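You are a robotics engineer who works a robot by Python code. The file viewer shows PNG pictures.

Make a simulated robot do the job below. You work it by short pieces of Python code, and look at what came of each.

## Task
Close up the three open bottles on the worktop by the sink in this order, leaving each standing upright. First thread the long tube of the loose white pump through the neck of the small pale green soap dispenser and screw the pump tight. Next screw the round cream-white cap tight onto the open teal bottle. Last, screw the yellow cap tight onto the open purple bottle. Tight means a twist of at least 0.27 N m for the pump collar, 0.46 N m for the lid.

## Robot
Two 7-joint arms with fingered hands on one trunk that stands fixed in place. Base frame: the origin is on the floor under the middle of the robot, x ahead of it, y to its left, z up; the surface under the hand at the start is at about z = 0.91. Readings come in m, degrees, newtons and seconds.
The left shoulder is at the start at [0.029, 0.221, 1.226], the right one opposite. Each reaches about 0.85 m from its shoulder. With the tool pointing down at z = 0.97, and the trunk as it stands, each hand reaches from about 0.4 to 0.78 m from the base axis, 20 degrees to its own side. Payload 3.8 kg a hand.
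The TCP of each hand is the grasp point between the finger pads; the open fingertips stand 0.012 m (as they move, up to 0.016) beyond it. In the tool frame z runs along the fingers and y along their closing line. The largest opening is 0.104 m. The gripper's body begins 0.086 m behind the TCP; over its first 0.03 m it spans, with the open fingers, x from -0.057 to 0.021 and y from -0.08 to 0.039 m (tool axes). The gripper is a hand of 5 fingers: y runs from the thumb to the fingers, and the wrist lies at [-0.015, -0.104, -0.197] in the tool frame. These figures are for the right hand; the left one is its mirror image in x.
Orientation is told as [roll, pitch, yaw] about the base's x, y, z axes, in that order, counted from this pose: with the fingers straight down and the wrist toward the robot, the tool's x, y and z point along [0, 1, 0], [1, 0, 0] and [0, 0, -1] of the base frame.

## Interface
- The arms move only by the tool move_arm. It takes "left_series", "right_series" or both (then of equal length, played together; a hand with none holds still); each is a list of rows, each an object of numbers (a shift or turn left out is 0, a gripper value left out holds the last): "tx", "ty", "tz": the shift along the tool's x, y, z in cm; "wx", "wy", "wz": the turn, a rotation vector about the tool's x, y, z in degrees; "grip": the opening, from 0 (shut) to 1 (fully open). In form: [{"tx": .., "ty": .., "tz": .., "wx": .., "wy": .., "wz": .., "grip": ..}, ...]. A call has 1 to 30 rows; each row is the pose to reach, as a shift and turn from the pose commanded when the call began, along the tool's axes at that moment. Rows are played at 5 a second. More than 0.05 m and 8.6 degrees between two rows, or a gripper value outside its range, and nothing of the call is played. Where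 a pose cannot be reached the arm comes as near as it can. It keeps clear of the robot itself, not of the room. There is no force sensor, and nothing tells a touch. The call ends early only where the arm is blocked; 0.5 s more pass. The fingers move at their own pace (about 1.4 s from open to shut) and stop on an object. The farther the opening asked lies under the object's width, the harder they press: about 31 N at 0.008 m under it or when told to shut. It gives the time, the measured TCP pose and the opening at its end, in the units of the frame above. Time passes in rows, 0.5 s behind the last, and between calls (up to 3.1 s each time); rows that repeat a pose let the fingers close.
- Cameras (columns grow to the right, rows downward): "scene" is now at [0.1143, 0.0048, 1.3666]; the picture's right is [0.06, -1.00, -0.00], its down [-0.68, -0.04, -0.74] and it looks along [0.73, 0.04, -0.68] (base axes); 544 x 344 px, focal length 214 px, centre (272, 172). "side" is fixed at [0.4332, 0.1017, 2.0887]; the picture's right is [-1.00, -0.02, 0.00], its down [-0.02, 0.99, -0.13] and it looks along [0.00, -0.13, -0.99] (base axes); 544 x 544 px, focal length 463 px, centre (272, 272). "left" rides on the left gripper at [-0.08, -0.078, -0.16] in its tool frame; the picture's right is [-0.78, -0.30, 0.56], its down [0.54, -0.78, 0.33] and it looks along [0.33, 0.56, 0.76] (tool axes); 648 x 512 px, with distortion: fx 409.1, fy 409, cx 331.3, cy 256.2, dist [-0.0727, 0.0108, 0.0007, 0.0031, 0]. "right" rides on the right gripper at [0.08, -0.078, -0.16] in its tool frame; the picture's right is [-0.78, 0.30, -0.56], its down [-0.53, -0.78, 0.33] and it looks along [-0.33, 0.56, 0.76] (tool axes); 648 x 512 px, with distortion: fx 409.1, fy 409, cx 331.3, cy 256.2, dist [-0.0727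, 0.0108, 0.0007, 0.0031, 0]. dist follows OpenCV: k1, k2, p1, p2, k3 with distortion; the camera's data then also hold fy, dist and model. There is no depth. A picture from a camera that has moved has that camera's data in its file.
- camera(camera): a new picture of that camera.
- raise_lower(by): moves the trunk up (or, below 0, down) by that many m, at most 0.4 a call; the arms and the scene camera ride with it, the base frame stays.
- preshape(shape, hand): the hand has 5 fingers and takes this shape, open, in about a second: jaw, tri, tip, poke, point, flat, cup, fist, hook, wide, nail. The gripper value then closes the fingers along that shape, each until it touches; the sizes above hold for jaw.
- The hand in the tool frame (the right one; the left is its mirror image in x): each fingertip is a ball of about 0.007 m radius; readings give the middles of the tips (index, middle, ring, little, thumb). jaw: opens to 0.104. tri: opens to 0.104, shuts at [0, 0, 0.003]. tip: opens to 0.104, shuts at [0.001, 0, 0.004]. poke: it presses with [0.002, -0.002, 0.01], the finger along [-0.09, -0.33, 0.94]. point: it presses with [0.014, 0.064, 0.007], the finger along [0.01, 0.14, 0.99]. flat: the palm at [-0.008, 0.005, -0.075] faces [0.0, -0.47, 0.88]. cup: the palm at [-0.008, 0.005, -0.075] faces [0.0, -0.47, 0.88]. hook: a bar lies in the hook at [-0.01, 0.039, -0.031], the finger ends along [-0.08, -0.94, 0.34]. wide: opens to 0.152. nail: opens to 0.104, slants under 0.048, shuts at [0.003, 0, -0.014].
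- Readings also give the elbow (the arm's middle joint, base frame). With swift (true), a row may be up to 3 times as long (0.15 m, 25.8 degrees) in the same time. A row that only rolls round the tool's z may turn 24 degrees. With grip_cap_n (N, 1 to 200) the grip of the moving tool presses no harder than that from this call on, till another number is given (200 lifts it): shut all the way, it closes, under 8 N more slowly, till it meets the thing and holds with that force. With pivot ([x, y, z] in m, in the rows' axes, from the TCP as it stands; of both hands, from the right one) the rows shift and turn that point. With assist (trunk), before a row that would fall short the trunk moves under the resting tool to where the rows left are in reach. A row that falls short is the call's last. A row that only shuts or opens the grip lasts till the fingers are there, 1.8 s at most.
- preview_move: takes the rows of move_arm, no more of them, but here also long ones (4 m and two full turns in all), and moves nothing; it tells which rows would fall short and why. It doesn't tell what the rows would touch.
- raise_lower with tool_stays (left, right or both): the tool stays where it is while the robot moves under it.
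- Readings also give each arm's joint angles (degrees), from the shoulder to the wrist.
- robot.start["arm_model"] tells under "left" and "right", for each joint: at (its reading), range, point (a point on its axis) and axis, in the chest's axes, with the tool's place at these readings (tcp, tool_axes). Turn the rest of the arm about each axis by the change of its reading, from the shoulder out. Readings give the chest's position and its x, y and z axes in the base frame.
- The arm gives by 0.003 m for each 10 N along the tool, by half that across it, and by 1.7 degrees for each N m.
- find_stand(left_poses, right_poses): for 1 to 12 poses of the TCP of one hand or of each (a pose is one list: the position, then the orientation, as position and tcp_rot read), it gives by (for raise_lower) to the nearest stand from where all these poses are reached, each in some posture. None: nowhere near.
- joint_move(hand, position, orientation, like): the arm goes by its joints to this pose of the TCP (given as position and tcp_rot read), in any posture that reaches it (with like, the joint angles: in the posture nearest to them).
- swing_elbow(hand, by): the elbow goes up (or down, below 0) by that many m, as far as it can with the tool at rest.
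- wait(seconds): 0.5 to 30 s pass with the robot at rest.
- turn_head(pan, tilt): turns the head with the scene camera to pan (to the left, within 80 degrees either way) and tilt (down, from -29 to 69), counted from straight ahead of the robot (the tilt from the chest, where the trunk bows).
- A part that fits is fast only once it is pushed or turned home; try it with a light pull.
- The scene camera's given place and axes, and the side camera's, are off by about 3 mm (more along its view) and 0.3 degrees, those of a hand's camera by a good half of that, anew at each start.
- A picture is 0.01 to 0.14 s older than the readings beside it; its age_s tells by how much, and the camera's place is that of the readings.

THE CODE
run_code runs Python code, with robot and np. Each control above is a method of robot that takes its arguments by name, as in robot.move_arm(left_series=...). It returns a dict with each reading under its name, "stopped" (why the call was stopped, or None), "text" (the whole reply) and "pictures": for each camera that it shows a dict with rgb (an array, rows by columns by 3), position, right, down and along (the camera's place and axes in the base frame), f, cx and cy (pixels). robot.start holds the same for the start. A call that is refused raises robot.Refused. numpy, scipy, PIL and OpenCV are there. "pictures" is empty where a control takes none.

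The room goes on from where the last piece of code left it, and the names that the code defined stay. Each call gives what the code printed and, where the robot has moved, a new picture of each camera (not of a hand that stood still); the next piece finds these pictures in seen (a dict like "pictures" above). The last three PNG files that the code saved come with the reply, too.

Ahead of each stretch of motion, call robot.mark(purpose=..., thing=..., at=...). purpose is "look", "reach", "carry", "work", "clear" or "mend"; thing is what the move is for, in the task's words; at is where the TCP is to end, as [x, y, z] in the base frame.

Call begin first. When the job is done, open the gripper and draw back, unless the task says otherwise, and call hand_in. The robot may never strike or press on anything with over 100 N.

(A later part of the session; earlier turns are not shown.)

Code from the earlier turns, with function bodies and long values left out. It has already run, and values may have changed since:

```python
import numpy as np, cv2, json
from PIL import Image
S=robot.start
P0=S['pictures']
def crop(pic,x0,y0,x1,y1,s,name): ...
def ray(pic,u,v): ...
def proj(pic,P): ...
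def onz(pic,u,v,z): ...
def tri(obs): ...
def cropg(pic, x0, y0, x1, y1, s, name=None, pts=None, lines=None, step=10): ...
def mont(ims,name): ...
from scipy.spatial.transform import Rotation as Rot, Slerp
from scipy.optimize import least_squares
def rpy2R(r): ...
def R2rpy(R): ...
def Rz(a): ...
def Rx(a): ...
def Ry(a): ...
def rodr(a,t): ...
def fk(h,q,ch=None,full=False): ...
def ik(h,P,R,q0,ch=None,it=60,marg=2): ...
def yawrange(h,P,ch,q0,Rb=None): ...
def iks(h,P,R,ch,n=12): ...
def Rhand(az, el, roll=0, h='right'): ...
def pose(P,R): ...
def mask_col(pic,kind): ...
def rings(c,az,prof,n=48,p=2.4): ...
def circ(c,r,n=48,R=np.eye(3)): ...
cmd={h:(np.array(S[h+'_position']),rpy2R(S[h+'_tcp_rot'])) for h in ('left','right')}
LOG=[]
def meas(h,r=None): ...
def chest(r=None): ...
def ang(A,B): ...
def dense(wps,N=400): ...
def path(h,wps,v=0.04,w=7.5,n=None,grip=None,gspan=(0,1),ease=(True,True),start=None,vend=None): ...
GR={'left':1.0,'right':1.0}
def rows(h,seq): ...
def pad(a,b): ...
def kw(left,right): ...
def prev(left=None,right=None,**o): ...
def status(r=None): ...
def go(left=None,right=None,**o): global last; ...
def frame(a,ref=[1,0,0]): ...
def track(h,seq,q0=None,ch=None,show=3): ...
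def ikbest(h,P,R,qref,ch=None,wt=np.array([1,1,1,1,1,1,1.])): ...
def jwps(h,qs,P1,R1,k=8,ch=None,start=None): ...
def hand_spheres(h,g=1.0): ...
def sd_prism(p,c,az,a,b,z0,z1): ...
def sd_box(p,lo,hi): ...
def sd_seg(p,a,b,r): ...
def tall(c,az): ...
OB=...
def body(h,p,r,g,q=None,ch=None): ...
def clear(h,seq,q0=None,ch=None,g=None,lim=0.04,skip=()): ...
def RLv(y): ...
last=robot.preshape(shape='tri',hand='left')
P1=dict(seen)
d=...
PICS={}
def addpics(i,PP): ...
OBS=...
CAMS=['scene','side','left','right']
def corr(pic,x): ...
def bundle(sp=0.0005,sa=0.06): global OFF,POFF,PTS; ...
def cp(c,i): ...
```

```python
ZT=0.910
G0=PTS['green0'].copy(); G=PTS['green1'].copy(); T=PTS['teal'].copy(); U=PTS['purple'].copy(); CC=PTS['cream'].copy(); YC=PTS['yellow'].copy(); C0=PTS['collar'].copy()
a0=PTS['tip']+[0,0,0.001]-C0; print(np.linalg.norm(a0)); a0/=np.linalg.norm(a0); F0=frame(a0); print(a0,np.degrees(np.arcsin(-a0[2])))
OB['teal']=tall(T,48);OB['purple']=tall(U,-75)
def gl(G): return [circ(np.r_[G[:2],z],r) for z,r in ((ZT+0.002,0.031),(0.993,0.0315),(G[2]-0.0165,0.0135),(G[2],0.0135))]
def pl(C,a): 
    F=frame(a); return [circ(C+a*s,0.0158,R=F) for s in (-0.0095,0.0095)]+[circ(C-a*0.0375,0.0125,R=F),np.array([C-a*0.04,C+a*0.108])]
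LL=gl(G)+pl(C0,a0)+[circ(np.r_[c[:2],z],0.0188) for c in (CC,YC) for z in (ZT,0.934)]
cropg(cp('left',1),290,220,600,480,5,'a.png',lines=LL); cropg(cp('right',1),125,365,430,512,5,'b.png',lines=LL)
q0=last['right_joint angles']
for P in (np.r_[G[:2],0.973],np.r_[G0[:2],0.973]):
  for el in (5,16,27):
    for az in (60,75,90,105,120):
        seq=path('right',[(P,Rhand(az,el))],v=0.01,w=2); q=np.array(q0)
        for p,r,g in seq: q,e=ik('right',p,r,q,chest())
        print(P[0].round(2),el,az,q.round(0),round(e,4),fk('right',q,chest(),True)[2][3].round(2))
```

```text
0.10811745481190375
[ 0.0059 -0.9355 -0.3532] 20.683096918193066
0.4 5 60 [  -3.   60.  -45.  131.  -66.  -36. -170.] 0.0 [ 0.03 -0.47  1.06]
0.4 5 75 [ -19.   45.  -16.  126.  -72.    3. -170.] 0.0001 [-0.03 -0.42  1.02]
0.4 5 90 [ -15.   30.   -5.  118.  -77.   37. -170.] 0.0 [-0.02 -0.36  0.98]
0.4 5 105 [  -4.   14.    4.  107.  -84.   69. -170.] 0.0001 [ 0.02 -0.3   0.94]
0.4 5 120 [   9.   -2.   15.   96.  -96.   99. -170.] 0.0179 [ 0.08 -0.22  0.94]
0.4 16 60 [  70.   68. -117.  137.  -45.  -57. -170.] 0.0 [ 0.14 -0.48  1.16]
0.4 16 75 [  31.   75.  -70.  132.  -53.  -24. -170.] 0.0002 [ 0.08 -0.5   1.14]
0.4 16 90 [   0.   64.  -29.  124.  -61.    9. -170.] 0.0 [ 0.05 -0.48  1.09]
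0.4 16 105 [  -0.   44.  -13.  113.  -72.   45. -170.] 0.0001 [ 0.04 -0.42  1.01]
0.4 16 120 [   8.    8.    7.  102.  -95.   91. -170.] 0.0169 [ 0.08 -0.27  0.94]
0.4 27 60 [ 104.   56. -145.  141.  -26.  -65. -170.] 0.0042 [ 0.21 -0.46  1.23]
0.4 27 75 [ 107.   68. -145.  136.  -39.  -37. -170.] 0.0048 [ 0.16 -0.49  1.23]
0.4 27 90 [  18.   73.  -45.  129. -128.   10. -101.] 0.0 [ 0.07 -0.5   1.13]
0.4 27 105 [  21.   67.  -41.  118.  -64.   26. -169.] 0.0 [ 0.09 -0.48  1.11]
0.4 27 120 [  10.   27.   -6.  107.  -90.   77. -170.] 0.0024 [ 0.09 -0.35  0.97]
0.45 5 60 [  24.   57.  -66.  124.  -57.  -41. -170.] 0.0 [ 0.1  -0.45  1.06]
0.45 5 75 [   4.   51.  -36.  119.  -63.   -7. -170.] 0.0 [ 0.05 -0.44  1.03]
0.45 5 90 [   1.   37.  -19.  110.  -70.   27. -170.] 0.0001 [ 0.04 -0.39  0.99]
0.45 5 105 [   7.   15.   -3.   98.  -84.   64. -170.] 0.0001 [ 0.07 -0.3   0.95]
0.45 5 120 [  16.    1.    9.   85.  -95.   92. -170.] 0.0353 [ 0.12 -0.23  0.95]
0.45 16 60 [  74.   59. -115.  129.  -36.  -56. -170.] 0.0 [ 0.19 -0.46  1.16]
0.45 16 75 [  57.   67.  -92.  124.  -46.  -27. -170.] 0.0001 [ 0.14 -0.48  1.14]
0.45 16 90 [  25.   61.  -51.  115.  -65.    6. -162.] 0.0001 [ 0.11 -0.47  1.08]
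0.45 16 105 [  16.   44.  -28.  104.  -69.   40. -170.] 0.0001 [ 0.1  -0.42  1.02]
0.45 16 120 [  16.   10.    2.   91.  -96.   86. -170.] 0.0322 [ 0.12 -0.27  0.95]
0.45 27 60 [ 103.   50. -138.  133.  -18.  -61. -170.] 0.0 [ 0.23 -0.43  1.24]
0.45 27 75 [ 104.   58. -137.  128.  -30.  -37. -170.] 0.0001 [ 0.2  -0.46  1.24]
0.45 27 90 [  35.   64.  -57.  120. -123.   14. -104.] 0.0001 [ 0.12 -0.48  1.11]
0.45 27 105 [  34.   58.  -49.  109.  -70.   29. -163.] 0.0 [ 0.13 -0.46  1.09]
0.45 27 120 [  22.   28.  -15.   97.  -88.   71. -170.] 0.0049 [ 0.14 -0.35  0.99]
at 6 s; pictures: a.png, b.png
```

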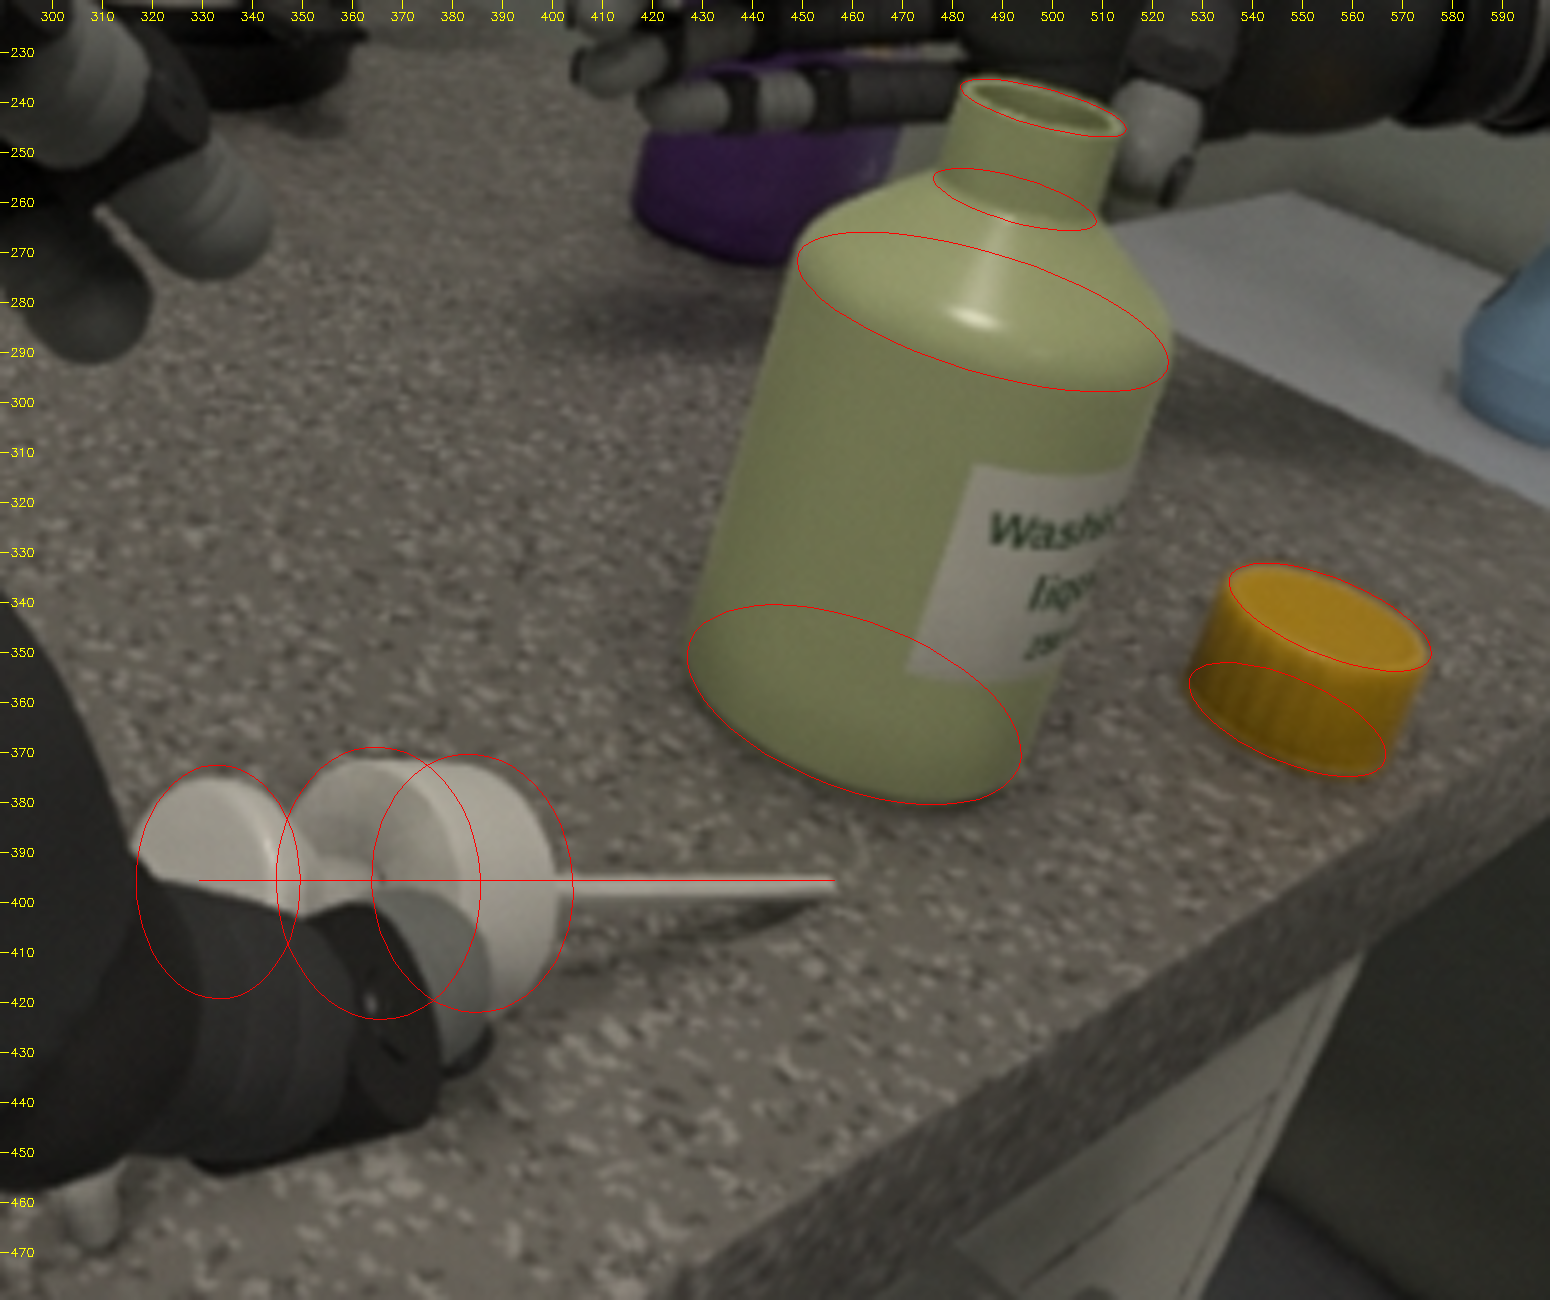

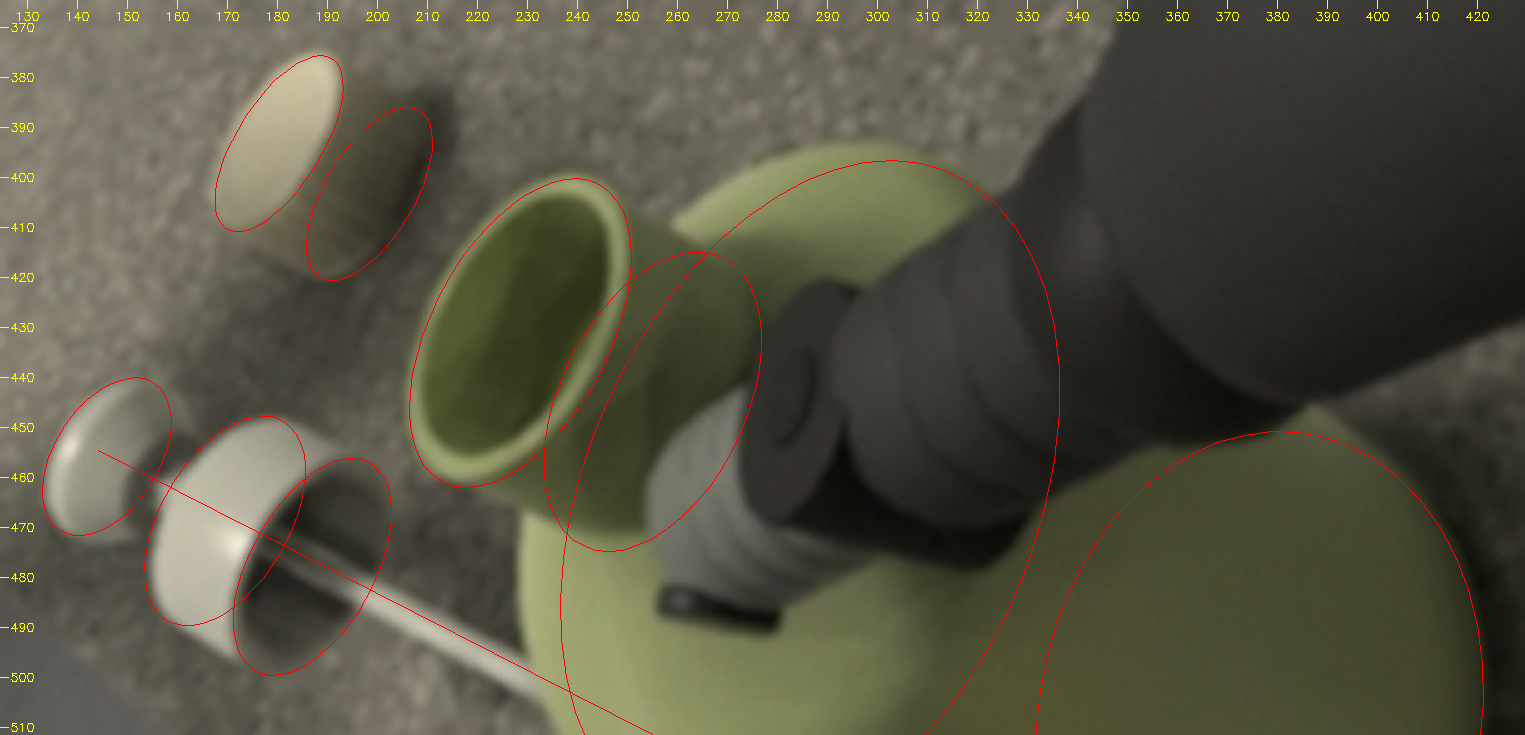

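```python
def balls(pic,C,r=0.007):
    o=[]
    for c in C:
        d=c-pic['position']; o.append(circ(c,r,24,frame(d,[0.3,0.5,0.8])))
    return o
def tips(h,pose_=None,r=None):
    p,R=pose_ or meas(h,r); return np.array((r or last)[h+'_fingertips'])@R.T+p
TT=np.r_[tips('left'),tips('right')]
a=cp('left',1);b=cp('right',1);c=cp('scene',1)
cropg(a,280,190,540,440,5,'a.png',lines=balls(a,TT))
cropg(b,30,200,420,512,4,'b.png',lines=balls(b,TT))
def steps(h,seq,q0=None,ch=None):
    q=np.array(q0 if q0 is not None else last[h+'_joint angles']); ch=ch or chest(); o=[];es=[]
    q,_=ik(h,*fk(h,q,ch),q,ch,marg=0)
    for p,r,g in seq:
        q2,e=ik(h,p,r,q,ch,marg=0); o.append(int(np.abs(q2-q).max())); q=q2; es.append(e)
    print(h,'joint steps',o,'max err',round(max(es),4),'q end',q.round(0)); return q
RRg=Rhand(104,16); PRg=np.r_[G[:2],0.969]+np.r_[RRg[:2,2],0]*0.002
sr=path('right',[(np.array([0.412,-0.108,1.016]),Rhand(102,16)),(PRg,RRg)],v=0.012,w=2)
steps('right',sr); clear('right',sr)
RL=F0@Rz(30)@Ry(11); PLg=C0-RL@np.array([0.0025,0.0008,0.004])
print(R2rpy(RL),PLg)
sl=path('left',[(PLg-RL[:,2]*0.02+[0,0,0.006],RL),(PLg,RL)],n=len(sr))
steps('left',sl); clear('left',sl,g=0.6)
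prev(left=sl,right=sr)
```

```text
right joint steps [0, 2, 4, 4, 4, 2, 2, 2, 2, 1, 0] max err 0.0002 q end [   1.   48.  -17.  114.  -68.   40. -172.]
right clearances {'green': (0.001, 1, 'thumb'), 'top': (0.011, 10, 'tip'), 'yellow': (0.024, 10, 'palm')} q end [  -1.   44.  -14.  114.  -72.   43. -170.]
[-55.4187 -28.0073 -11.221 ] [0.364  0.068  0.9536]
left joint steps [0, 1, 3, 3, 3, 3, 3, 2, 2, 1, 0] max err 0.0002 q end [  60.   76. -102.  127.   75.   24.   28.]
left clearances {'pump': (0.013, 9, 'tip'), 'cream': (0.017, 10, 'knuck'), 'top': (0.016, 10, 'thumb')} q end [  60.   76. -102.  127.   75.   24.   28.]
every row is in reach
left fingertips at the last pose, as now bent (base frame): [[0.393, 0.055, 0.977], [0.4, 0.063, 0.964], [0.363, 0.129, 0.961], [0.367, 0.141, 0.956], [0.329, 0.073, 0.935]]
right fingertips at the last pose, as now bent (base frame): [[0.455, -0.062, 0.975], [0.457, -0.065, 0.958], [0.459, -0.073, 0.943], [0.462, -0.096, 0.934], [0.342, -0.093, 0.969]]
at 6 s; pictures: scene, side, a.png, b.png
```

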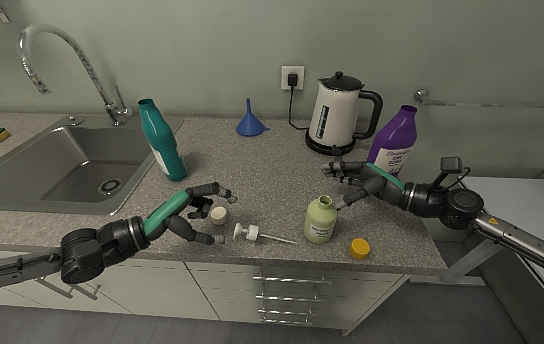

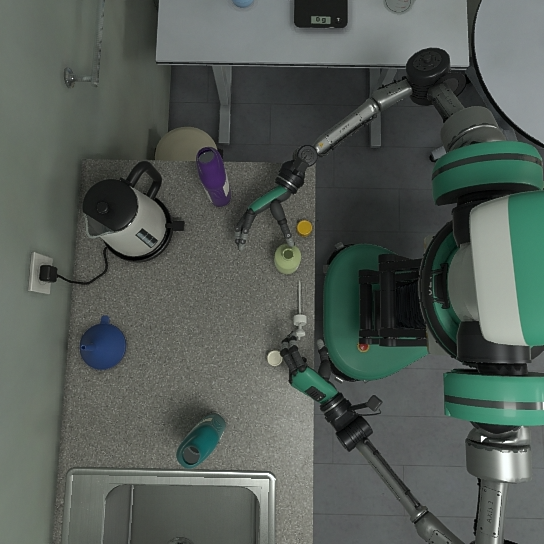

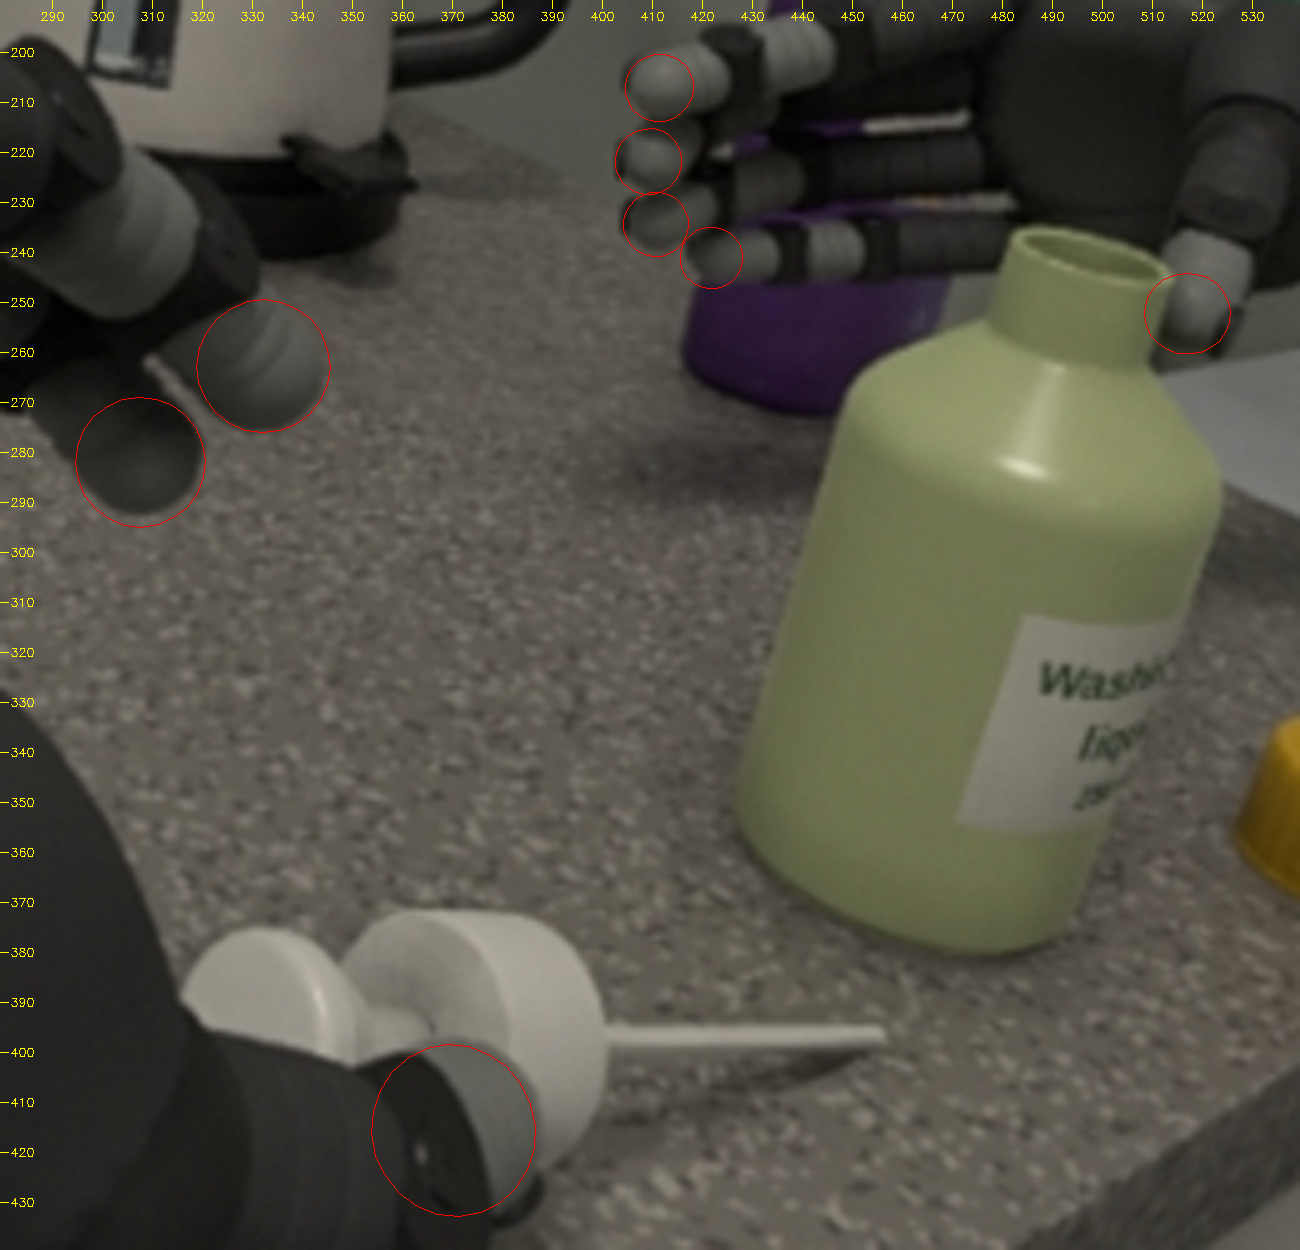

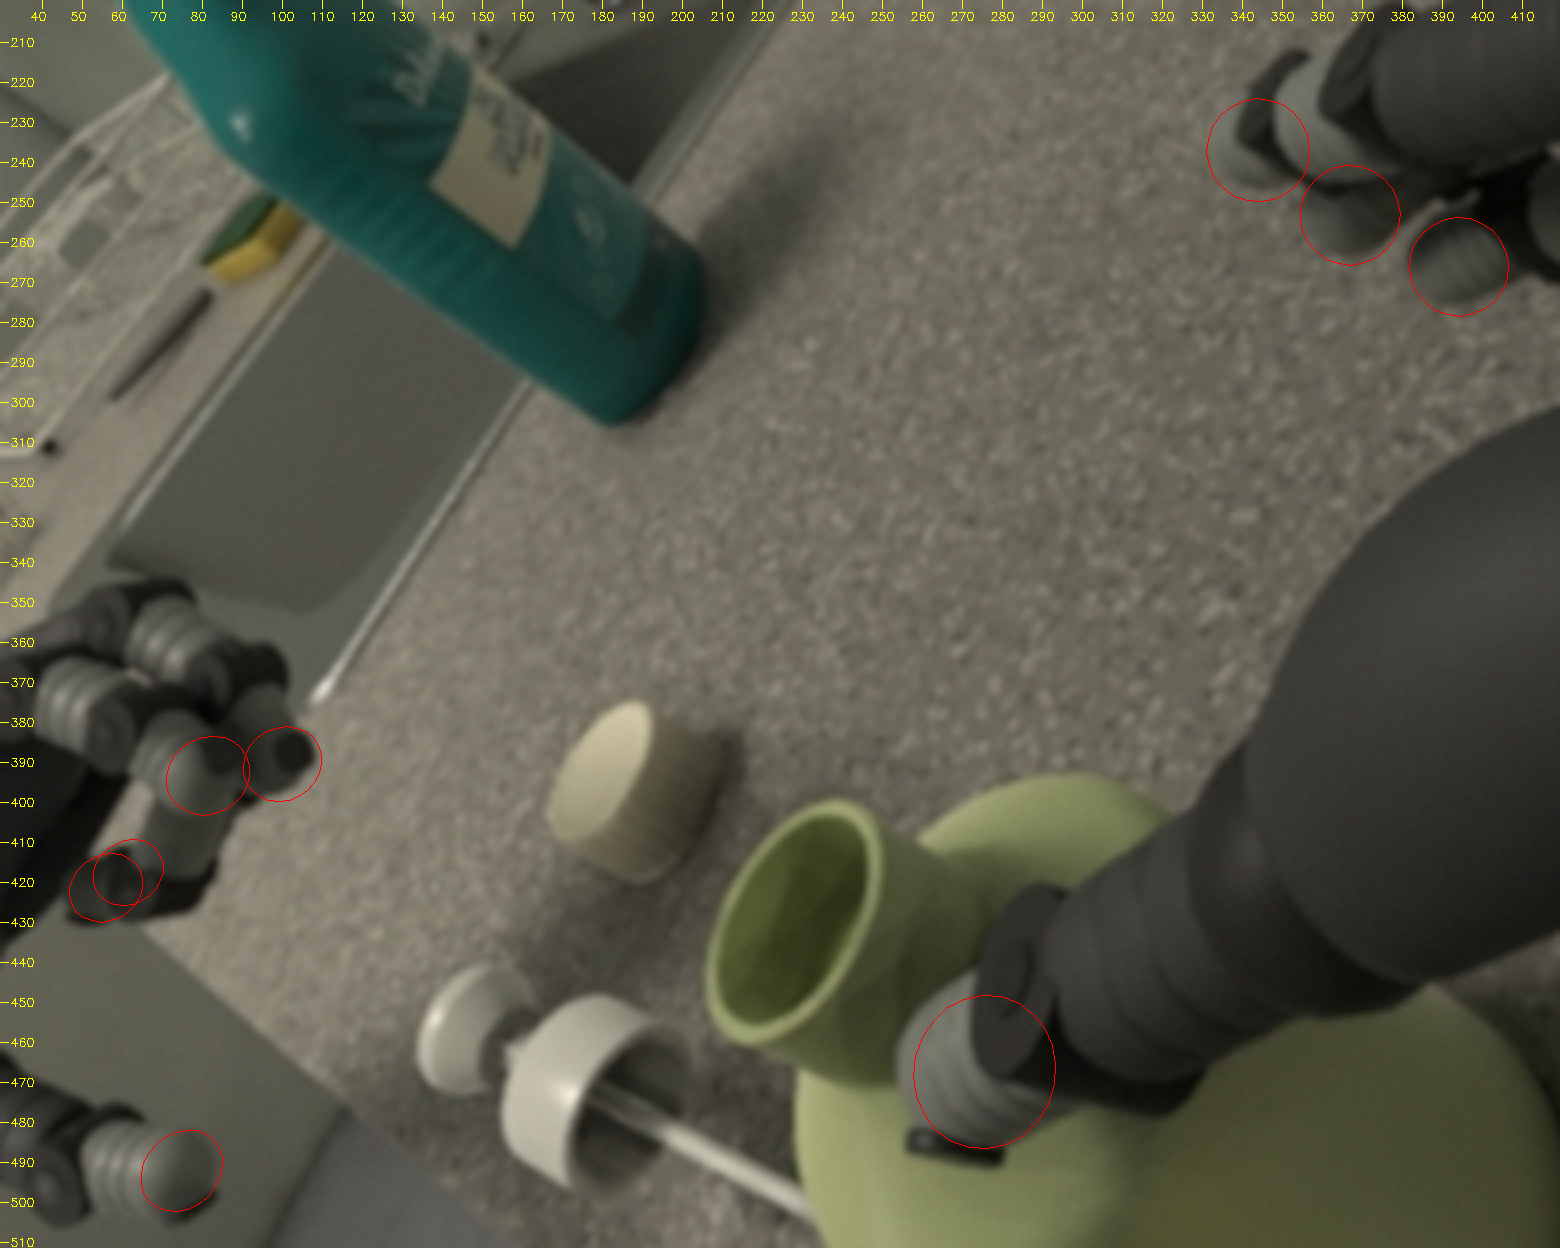

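```python
cmd['left']=(np.array([0.3562,0.1139,1.0128]),Rot.from_rotvec(np.radians([0.12,-0.03,-0.12])).as_matrix()@cmd['left'][1])
cmd['right']=(np.array([0.4529,-0.1066,1.0207]),cmd['right'][1])
robot.mark(purpose='reach',thing='collar of the white pump (left hand) and the green soap dispenser (right hand)',at=PLg.tolist())
last=robot.preshape(shape='jaw',hand='left'); GR['left']=1.0; print(last['left_opening'],last['time'])
sr=path('right',[(np.array([0.432,-0.113,1.021]),Rhand(99,16)),(np.array([0.409,-0.106,1.003]),Rhand(103,16)),(PRg,RRg)],v=0.012,w=2)
sl=path('left',[(PLg-RL[:,2]*0.02+[0,0,0.006],RL),(PLg,RL)],n=len(sr),grip=0.55,gspan=(0,0.5))
steps('right',sr); clear('right',sr); clear('left',sl)
r=go(left=sl,right=sr); print(r['left_fingertips'])
```

```text
0.0952 6.9
right joint steps [0, 3, 5, 3, 3, 2, 2, 2, 2, 1, 0] max err 0.0002 q end [   1.   48.  -17.  113.  -68.   40. -172.]
right clearances {'green': (0.002, 0, 'thumb'), 'top': (0.011, 10, 'tip'), 'yellow': (0.024, 10, 'palm')} q end [  -1.   44.  -14.  113.  -72.   43. -170.]
left clearances {'pump': (0.011, 10, 'tip'), 'cream': (0.017, 10, 'knuck'), 'top': (0.017, 10, 'thumb')} q end [  60.   76. -102.  127.   75.   24.   28.]
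t 9.7 stopped None chest [-0.011, -0.0016, 1.23] [0.9979, 0.0, -0.0649]
left [0.3636 0.0702 0.9546] [-55.4, -27.9, -11.4] open 0.0566 err mm [-0.4  2.2  1. ] deg [ 0.04  0.1  -0.17] q [59.0, 76.1, -101.1, 126.5, 74.3, 23.4, 28.4] elbow [0.1049, 0.4987, 1.1662]
right [ 0.3986 -0.0814  0.9689] [74.3, 0.0, 14.3] open 0.1038 err mm [-0.5 -0.1 -0.1] deg [0.29 0.07 0.3 ] q [0.3, 47.6, -16.5, 113.3, -67.5, 40.5, -172.5] elbow [0.0437, -0.4312, 1.0245]
left joints allow a turn about the tool's z of: [300.0, -10.0]
right joints allow a turn about the tool's z of: [360.0, 0.0]
[[-0.0061, 0.0346, 0.0046], [0.0113, 0.0357, 0.004], [0.0274, 0.0368, 0.0005], [0.0416, 0.0388, -0.0121], [0.0003, -0.0361, 0.0036]]
at 10 s; pictures: scene, right, left, side
```

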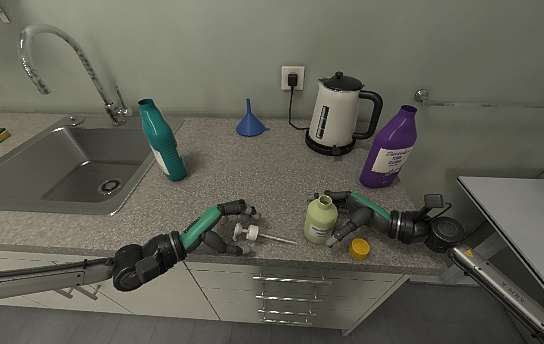

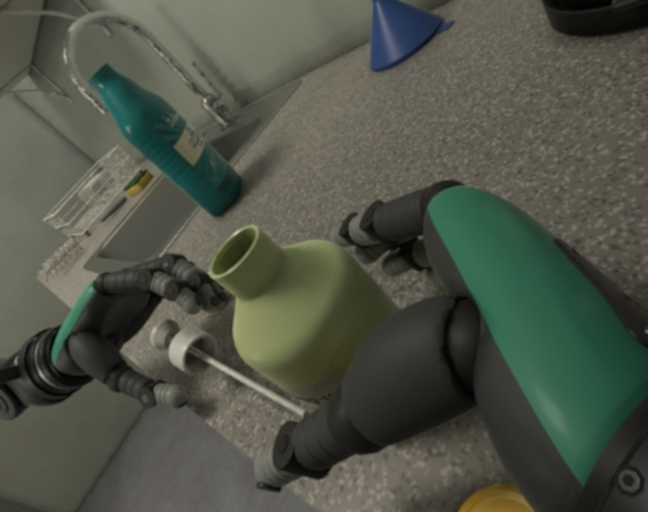

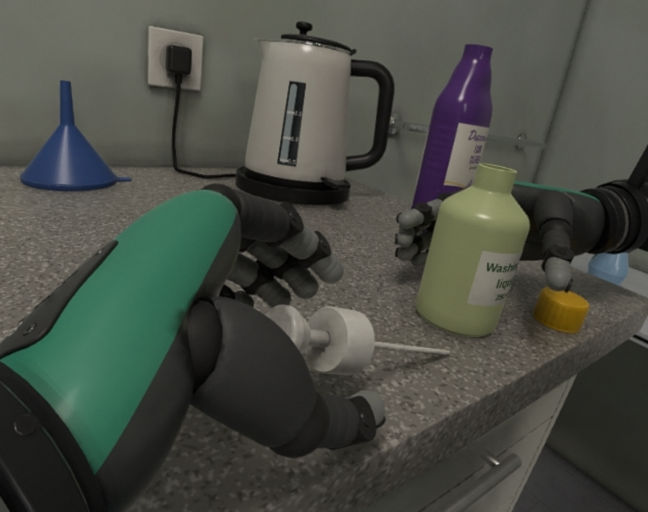

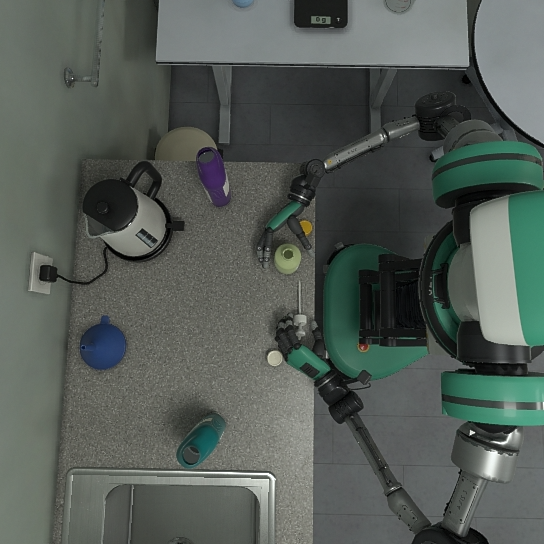

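```python
addpics(2,dict(seen))
def pl(C,a): 
    F=frame(a,[0.9,0.1,0.1]); return [circ(C+a*s,0.0151,R=F) for s in (-0.009,0.009)]+[circ(C-a*0.0375,0.012,R=F),np.array([C-a*0.04,C+a*0.108])]
TT=np.r_[tips('left',cmd['left']),tips('right',cmd['right'])]
a=cp('left',2);b=cp('right',2)
LL=gl(G)+pl(C0,a0)
cropg(a,240,150,590,450,4,'a.png',lines=balls(a,TT)+LL)
cropg(b,120,200,420,500,4,'b.png',lines=balls(b,TT)+LL)
for h in ('left','right'):
    pic=PICS[(h,2)]; p,R=cmd[h]; print(h,R.T@(pic['position']-p),'fk-cmd',(fk(h,last[h+'_joint angles'],chest())[0]-p)*1000)
```

```text
left [-0.0794 -0.0784 -0.1615] fk-cmd [0.6896 0.671  0.605 ]
right [ 0.0791 -0.0797 -0.1603] fk-cmd [-1.3806 -2.074   0.5024]
at 10 s; pictures: a.png, b.png
```

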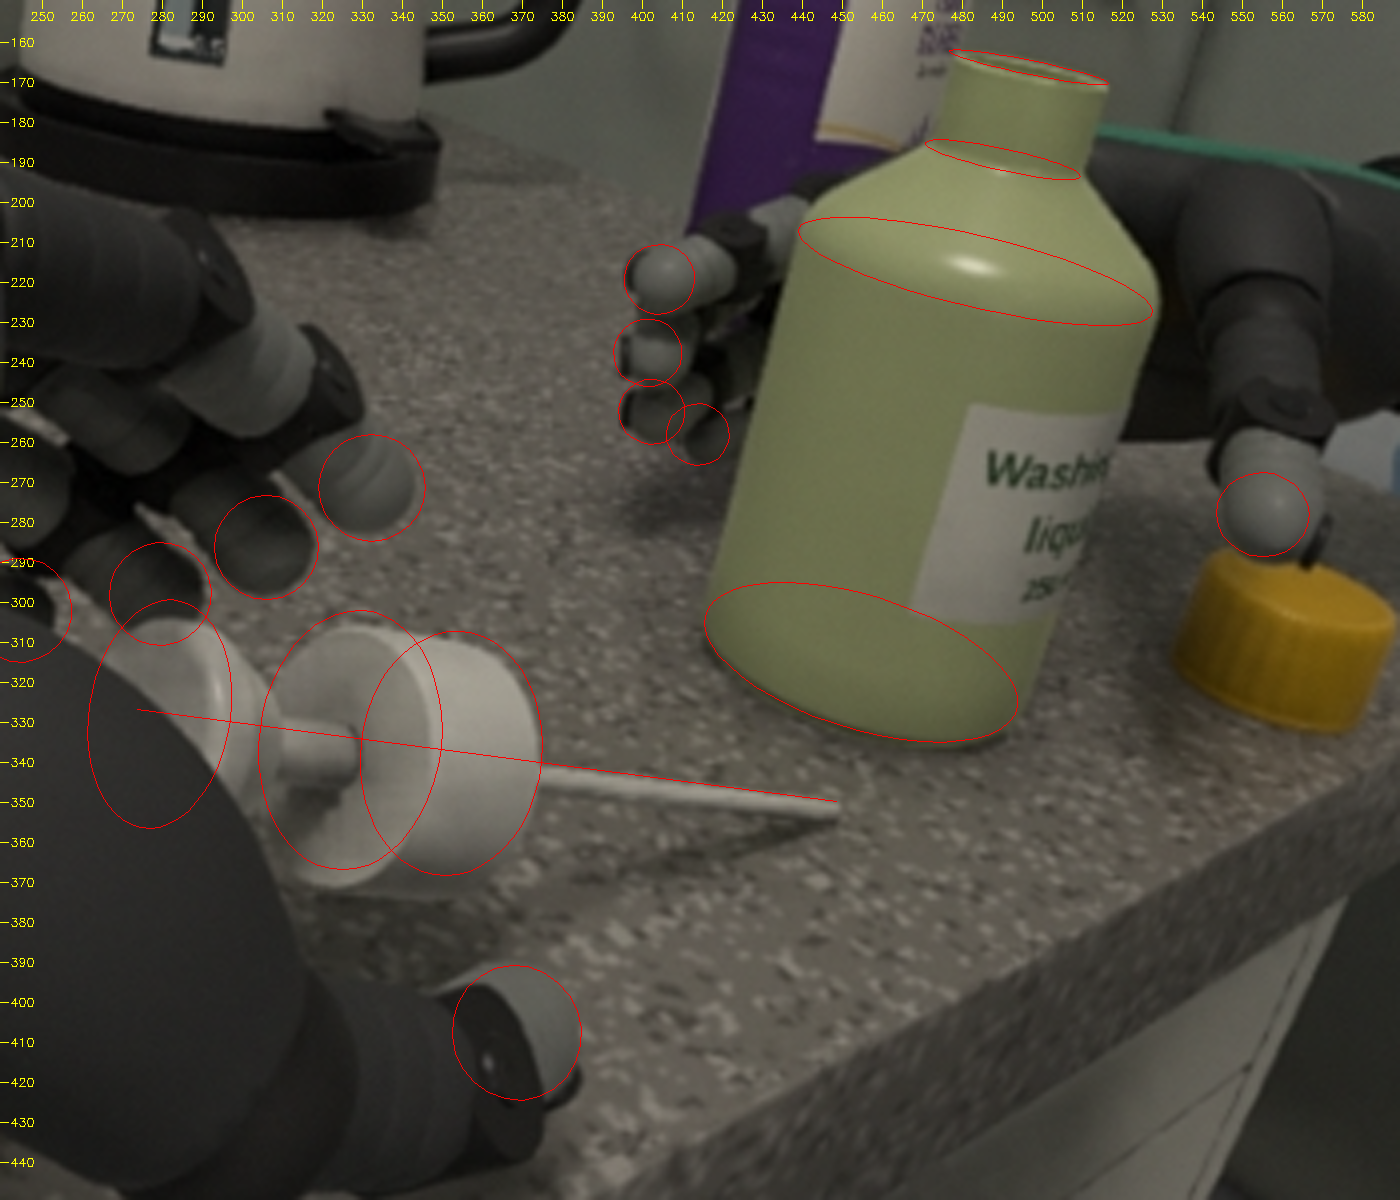

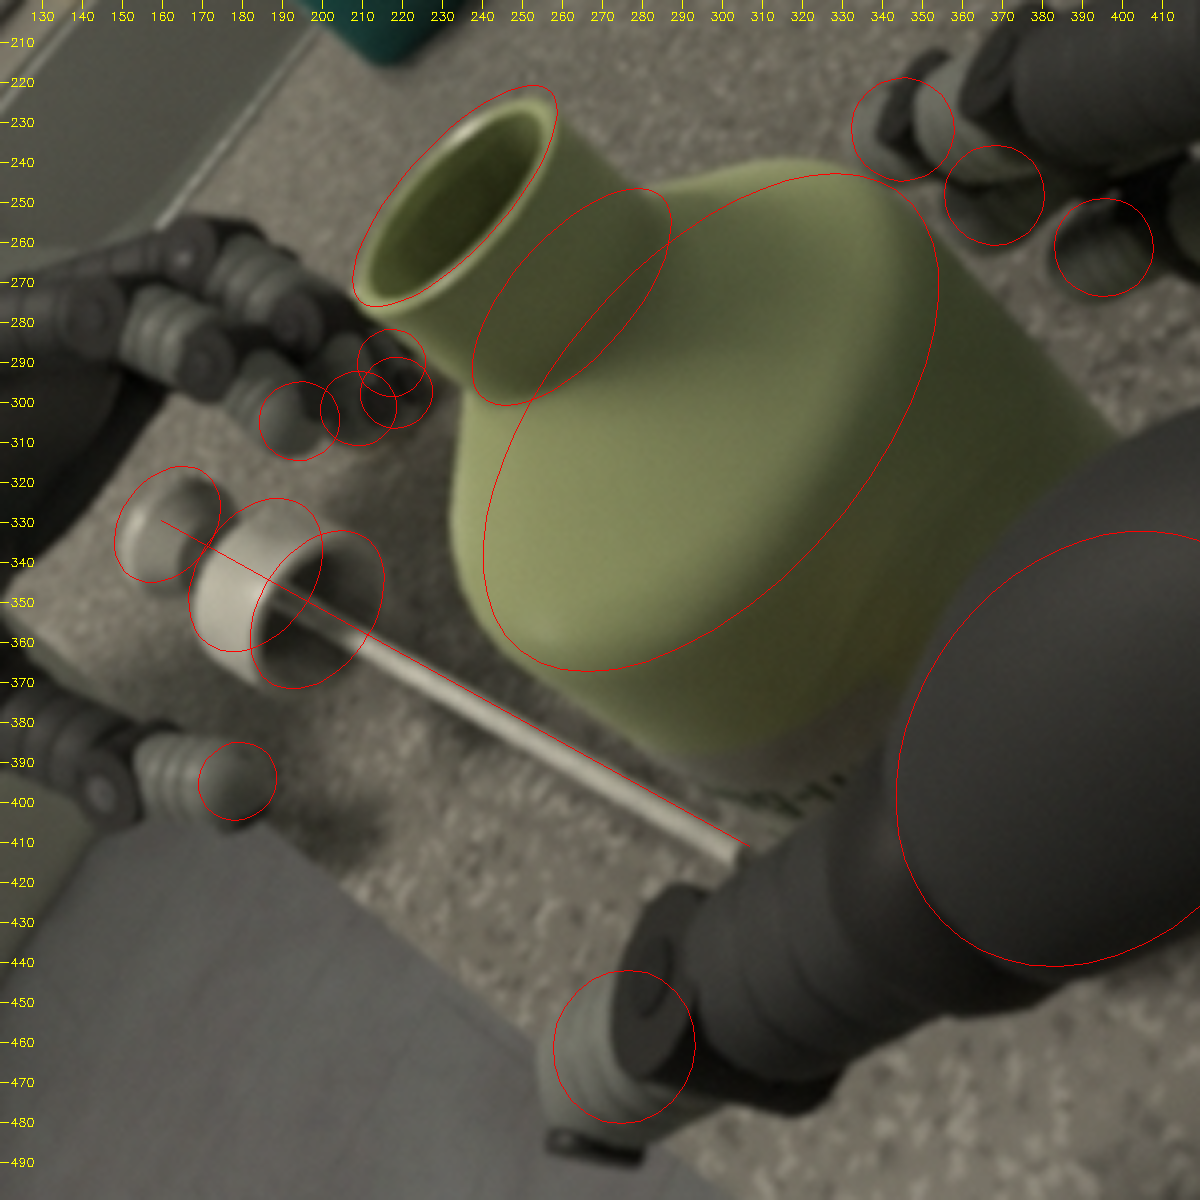

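```python
def orth(M): u,s,vt=np.linalg.svd(M); return u@vt
MT={'left':np.array([-0.0797,-0.0785,-0.161]),'right':np.array([0.0797,-0.0785,-0.161])}
_m=np.array([[0.7762,0.5355,0.3332],[0.2973,0.7770,0.5557],[0.5561,0.3307,0.7617]])
MR={}
for h in ('left','right'):
    Ms=[meas(h,r)[1].T@np.array([PICS[(h,i)][k] for k in('right','down','along')]).T for i,r in enumerate([S,LOG[0],LOG[1]])]
    MR[h]=orth(np.mean(Ms,0))
HP={}
def fuse(h,pic,r,c=None,wc=0.5):
    p1,R1=meas(h,r); Rc=orth(np.array([pic[k] for k in('right','down','along')]).T); R2=Rc@MR[h].T
    R=orth(R1+R2); p2=np.array(pic['position'])-R@MT[h]; p=(p1+p2)/2
    if c is not None: p=wc*c[0]+(1-wc)*p; R=orth(0.3*c[1]+0.7*R)
    q=dict(pic); q['position']=p+R@MT[h]; q['right'],q['down'],q['along']=(R@MR[h]).T
    return q,(p,R)
RAW=dict(PICS)
for h in ('left','right'):
    PICS[(h,0)],HP[(h,0)]=fuse(h,RAW[(h,0)],S); PICS[(h,1)],HP[(h,1)]=fuse(h,RAW[(h,1)],LOG[0]); PICS[(h,2)],HP[(h,2)]=fuse(h,RAW[(h,2)],LOG[1],cmd[h])
    print(h,(HP[(h,2)][0]-cmd[h][0])*1000)
NP=[2]
def snap(wc=0.5):
    NP[0]+=1; i=NP[0]
    for c in CAMS:
        pic=robot.camera(camera=c)['pictures'][c]; RAW[(c,i)]=pic
        if c in cmd: PICS[(c,i)],HP[(c,i)]=fuse(c,pic,last,cmd[c] if wc else None,wc)
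        else: PICS[(c,i)]=pic
    print('snap',i,{h:((HP[(h,i)][0]-cmd[h][0])*1000).round(1) for h in cmd}); return i
# fingertips seen: (camera, picture, hand, tool point, u, v)
FT=[('left',1,'left',[-0.0081,0.0385,0.004],331.2,262.5),('left',1,'left',[0.0095,0.0385,0.0041],307,280.5),('left',1,'left',[0.0,-0.039,0.003],371.5,414.5),
('left',2,'left',[-0.0061,0.0352,0.0043],331.5,270.5),('left',2,'left',[0.0113,0.0357,0.004],305.5,286),('left',2,'left',[0.0,-0.036,0.0033],369,406.5),
('right',1,'right',[0.006,0.0585,0.0032],344,235),('right',1,'right',[-0.0282,0.0597,0],394,264.5),('right',1,'right',[0,-0.0595,0.002],272.5,466.5),
('left',1,'right',[0.006,0.0585,0.0032],411.5,206),('left',1,'right',[0,-0.0595,0.002],517.3,252),
('left',2,'right',[0.006,0.0585,0.0032],405.3,219.3),('left',2,'right',[0,-0.0595,0.002],555.8,279),
('right',1,'left',[0,-0.039,0.003],73.5,491),('right',2,'left',[0,-0.036,0.0033],178.5,395.8),('right',2,'left',[-0.0061,0.0352,0.0043],193.5,305)]
OBS['collar']+=[('left',2,339.5,340.3),('right',2,190.3,349.5)]
OBS['tip']+=[('left',2,449,352.5)]
OBS['green1']+=[('left',2,497,167.3),('right',2,232.6,251)]
mont([cropg(PICS[('left',2)],55,70,80,95,12),cropg(PICS[('left',2)],458,35,500,60,12),cropg(PICS[('right',2)],80,55,125,95,10)],'a.png')
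def bundle(sp=0.0006,sa=0.08):
    global OFF,PTS,POFF
    names=list(OBS); pk=sorted({(c,i) for o in OBS.values() for c,i,_,_ in o if c!='side'}|{(c,i) for c,i,*_ in FT}|{(h,i) for c,i,h,*_ in FT})
    x0=np.r_[np.zeros(24+6*len(pk)),np.concatenate([tri([(PICS[(c,i)],u,v) for c,i,u,v in OBS[n]])[0] for n in names])]
    def un(x):
        off={c:x[6*j:6*j+6] for j,c in enumerate(CAMS)}; po={k:x[24+6*j:30+6*j] for j,k in enumerate(pk)}
        return off,po,dict(zip(names,x[24+6*len(pk):].reshape(-1,3)))
    def f(x,vb=False):
        off,po,pts=un(x); r=[]; cc={}
        def cam(c,i):
            if (c,i) not in cc: cc[(c,i)]=corr(corr(PICS[(c,i)],po.get((c,i),np.zeros(6))),off[c])
            return cc[(c,i)]
        for n in names:
            for c,i,u,v in OBS[n]:
                e=proj(cam(c,i),pts[n])[0]-[u,v]; r+=list(e/(0.35 if c in('scene','side') else 0.7))
                if vb and np.abs(e).max()>1.0: print(n,c,i,e.round(1))
        for c,i,h,t,u,v in FT:
            p,R=handpose(h,i,po); e=proj(cam(c,i),p+R@t)[0]-[u,v]; r+=list(e/1.3)
            if vb and np.abs(e).max()>1.8: print('tip',c,i,h,t,e.round(1))
        for c in CAMS:
            k=1 if c in('scene','side') else 0.6
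            r+=list(off[c]/np.r_[0.002*k,0.002*k,0.004*k,[np.radians(0.25*k)]*3])
        for k in pk: r+=list(po[k]/np.r_[[sp]*3,[np.radians(sa)]*3])
        return np.array(r)
    s=least_squares(f,x0,x_scale=1e-3,loss='soft_l1',f_scale=2); OFF,POFF,PTS=un(s.x); f(s.x,True)
    print('cost',round(s.cost,1))
    for c in CAMS: print(c,(OFF[c][:3]*1000).round(1),np.degrees(OFF[c][3:]).round(2))
    for n in names: print(n,PTS[n])
def handpose(h,i,po=None):
    po=POFF if po is None else po
    q=corr(PICS[(h,i)],po.get((h,i),np.zeros(6))); R=np.array([q['right'],q['down'],q['along']]).T@MR[h].T
    return q['position']-R@MT[h],R
def cp(c,i): return corr(corr(PICS[(c,i)],POFF.get((c,i),np.zeros(6))),OFF[c])
bundle()
p,R=handpose('left',2); print('collar in tool',R.T@(PTS['collar']-p),'tip',R.T@(PTS['tip']-p),(p-cmd['left'][0])*1000)
p,R=handpose('right',2); print('green in tool',R.T@(np.r_[PTS['green1'][:2],0.969]-p),(p-cmd['right'][0])*1000)
```

```text
left [-0.1525  0.6205  0.2152]
right [-0.6642  0.1992 -0.0961]
cost 14.6
scene [-0.9  1.3  1.2] [-0.18 -0.15  0.05]
side [ 0.3 -0.  -1.7] [-0.11 -0.   -0.11]
left [ 0.7 -1.2 -0.7] [0.01 0.08 0.06]
right [-0.4 -0.5  3.4] [ 0.03  0.03 -0.13]
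funnel [0.8567 0.1396 1.0352]
green0 [ 0.4491 -0.0591  1.0284]
green1 [ 0.3995 -0.0832  1.0291]
teal [0.5872 0.34   1.1439]
purple [ 0.5822 -0.2746  1.1424]
cream [0.4257 0.1601 0.9338]
yellow [ 0.3555 -0.1696  0.9327]
tip [ 0.3666 -0.0351  0.9107]
collar [0.3658 0.0663 0.9492]
collar in tool [ 0.0032 -0.0007  0.0045] tip [-0.0172 -0.0005  0.111 ] [0.3908 0.4625 0.4449]
green in tool [-0.0004  0.0009 -0.0023] [-0.9875  0.1357 -0.2766]
at 10 s; pictures: a.png
```

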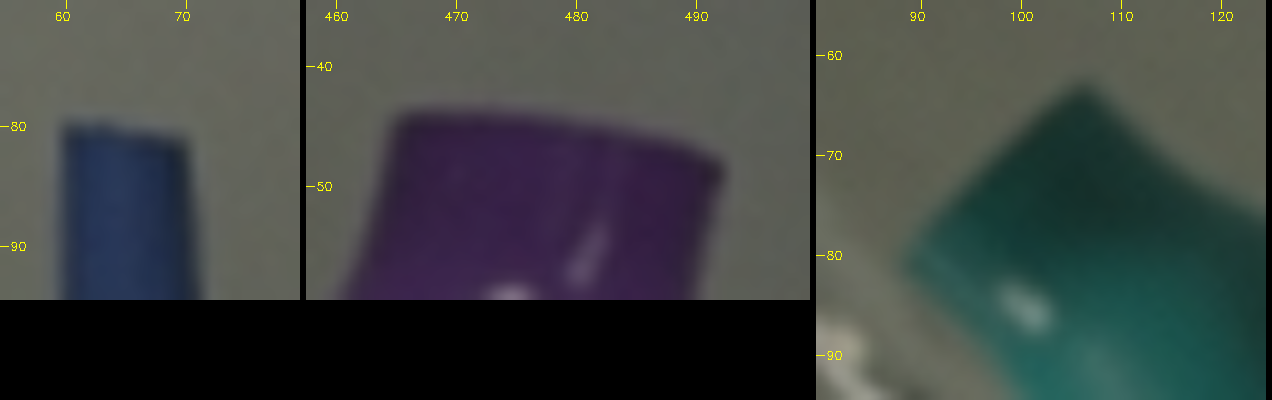

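```python
OBS['funnel']+=[('left',2,64.8,80.5)]; OBS['purple']+=[('left',2,478.4,46.2)]; OBS['teal']+=[('right',2,97,71.6)]
p,R=cmd['left']; pl2=p+R@np.array([0.0007,-0.0015,0.0005]); pr,Rr=cmd['right']; pr2=pr+Rr@np.array([0,0.0008,0])
robot.mark(purpose='reach',thing='grip the pump collar (left) and the green dispenser (right)',at=pl2.tolist())
sl=[(pl2,R,g) for g in (0.48,0.41,0.35,0.30,0.25,0.19,0.19,0.19)]
sr=[(pr2,Rr,g) for g in (0.88,0.77,0.69,0.63,0.57,0.51,0.51,0.51)]
r=go(left=sl,right=sr); print(r['left_fingertips'],r['right_fingertips'])
```

```text
t 13.4 stopped None chest [-0.0109, -0.0017, 1.23] [0.9979, 0.0, -0.065]
left [0.3655 0.0691 0.9527] [-55.5, -27.9, -11.3] open 0.0235 err mm [2.4 0.9 0.5] deg [-0.05  0.12 -0.12] q [58.9, 75.9, -101.2, 126.3, 74.1, 23.6, 28.5] elbow [0.1076, 0.4966, 1.1674]
right [ 0.4003 -0.0828  0.9689] [74.1, -0.1, 14.3] open 0.0554 err mm [ 0.4 -1.7 -0.1] deg [ 0.12 -0.07  0.3 ] q [0.6, 47.5, -16.6, 113.1, -67.6, 40.5, -172.6] elbow [0.044, -0.4318, 1.0239]
left joints allow a turn about the tool's z of: [300.0, -10.0]
right joints allow a turn about the tool's z of: [360.0, 0.0]
[[-0.0069, 0.0168, 0.0035], [0.0105, 0.0234, 0.0036], [0.0285, 0.0151, 0.0001], [0.0432, 0.0181, -0.0106], [-0.0011, -0.0163, 0.0016]] [[0.0055, 0.0357, 0.0036], [-0.0112, 0.0377, 0.004], [-0.0286, 0.0373, 0.0009], [-0.0417, 0.032, -0.0119], [0.0002, -0.0349, 0.0033]]
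at 13 s; pictures: scene, right, left, side
```

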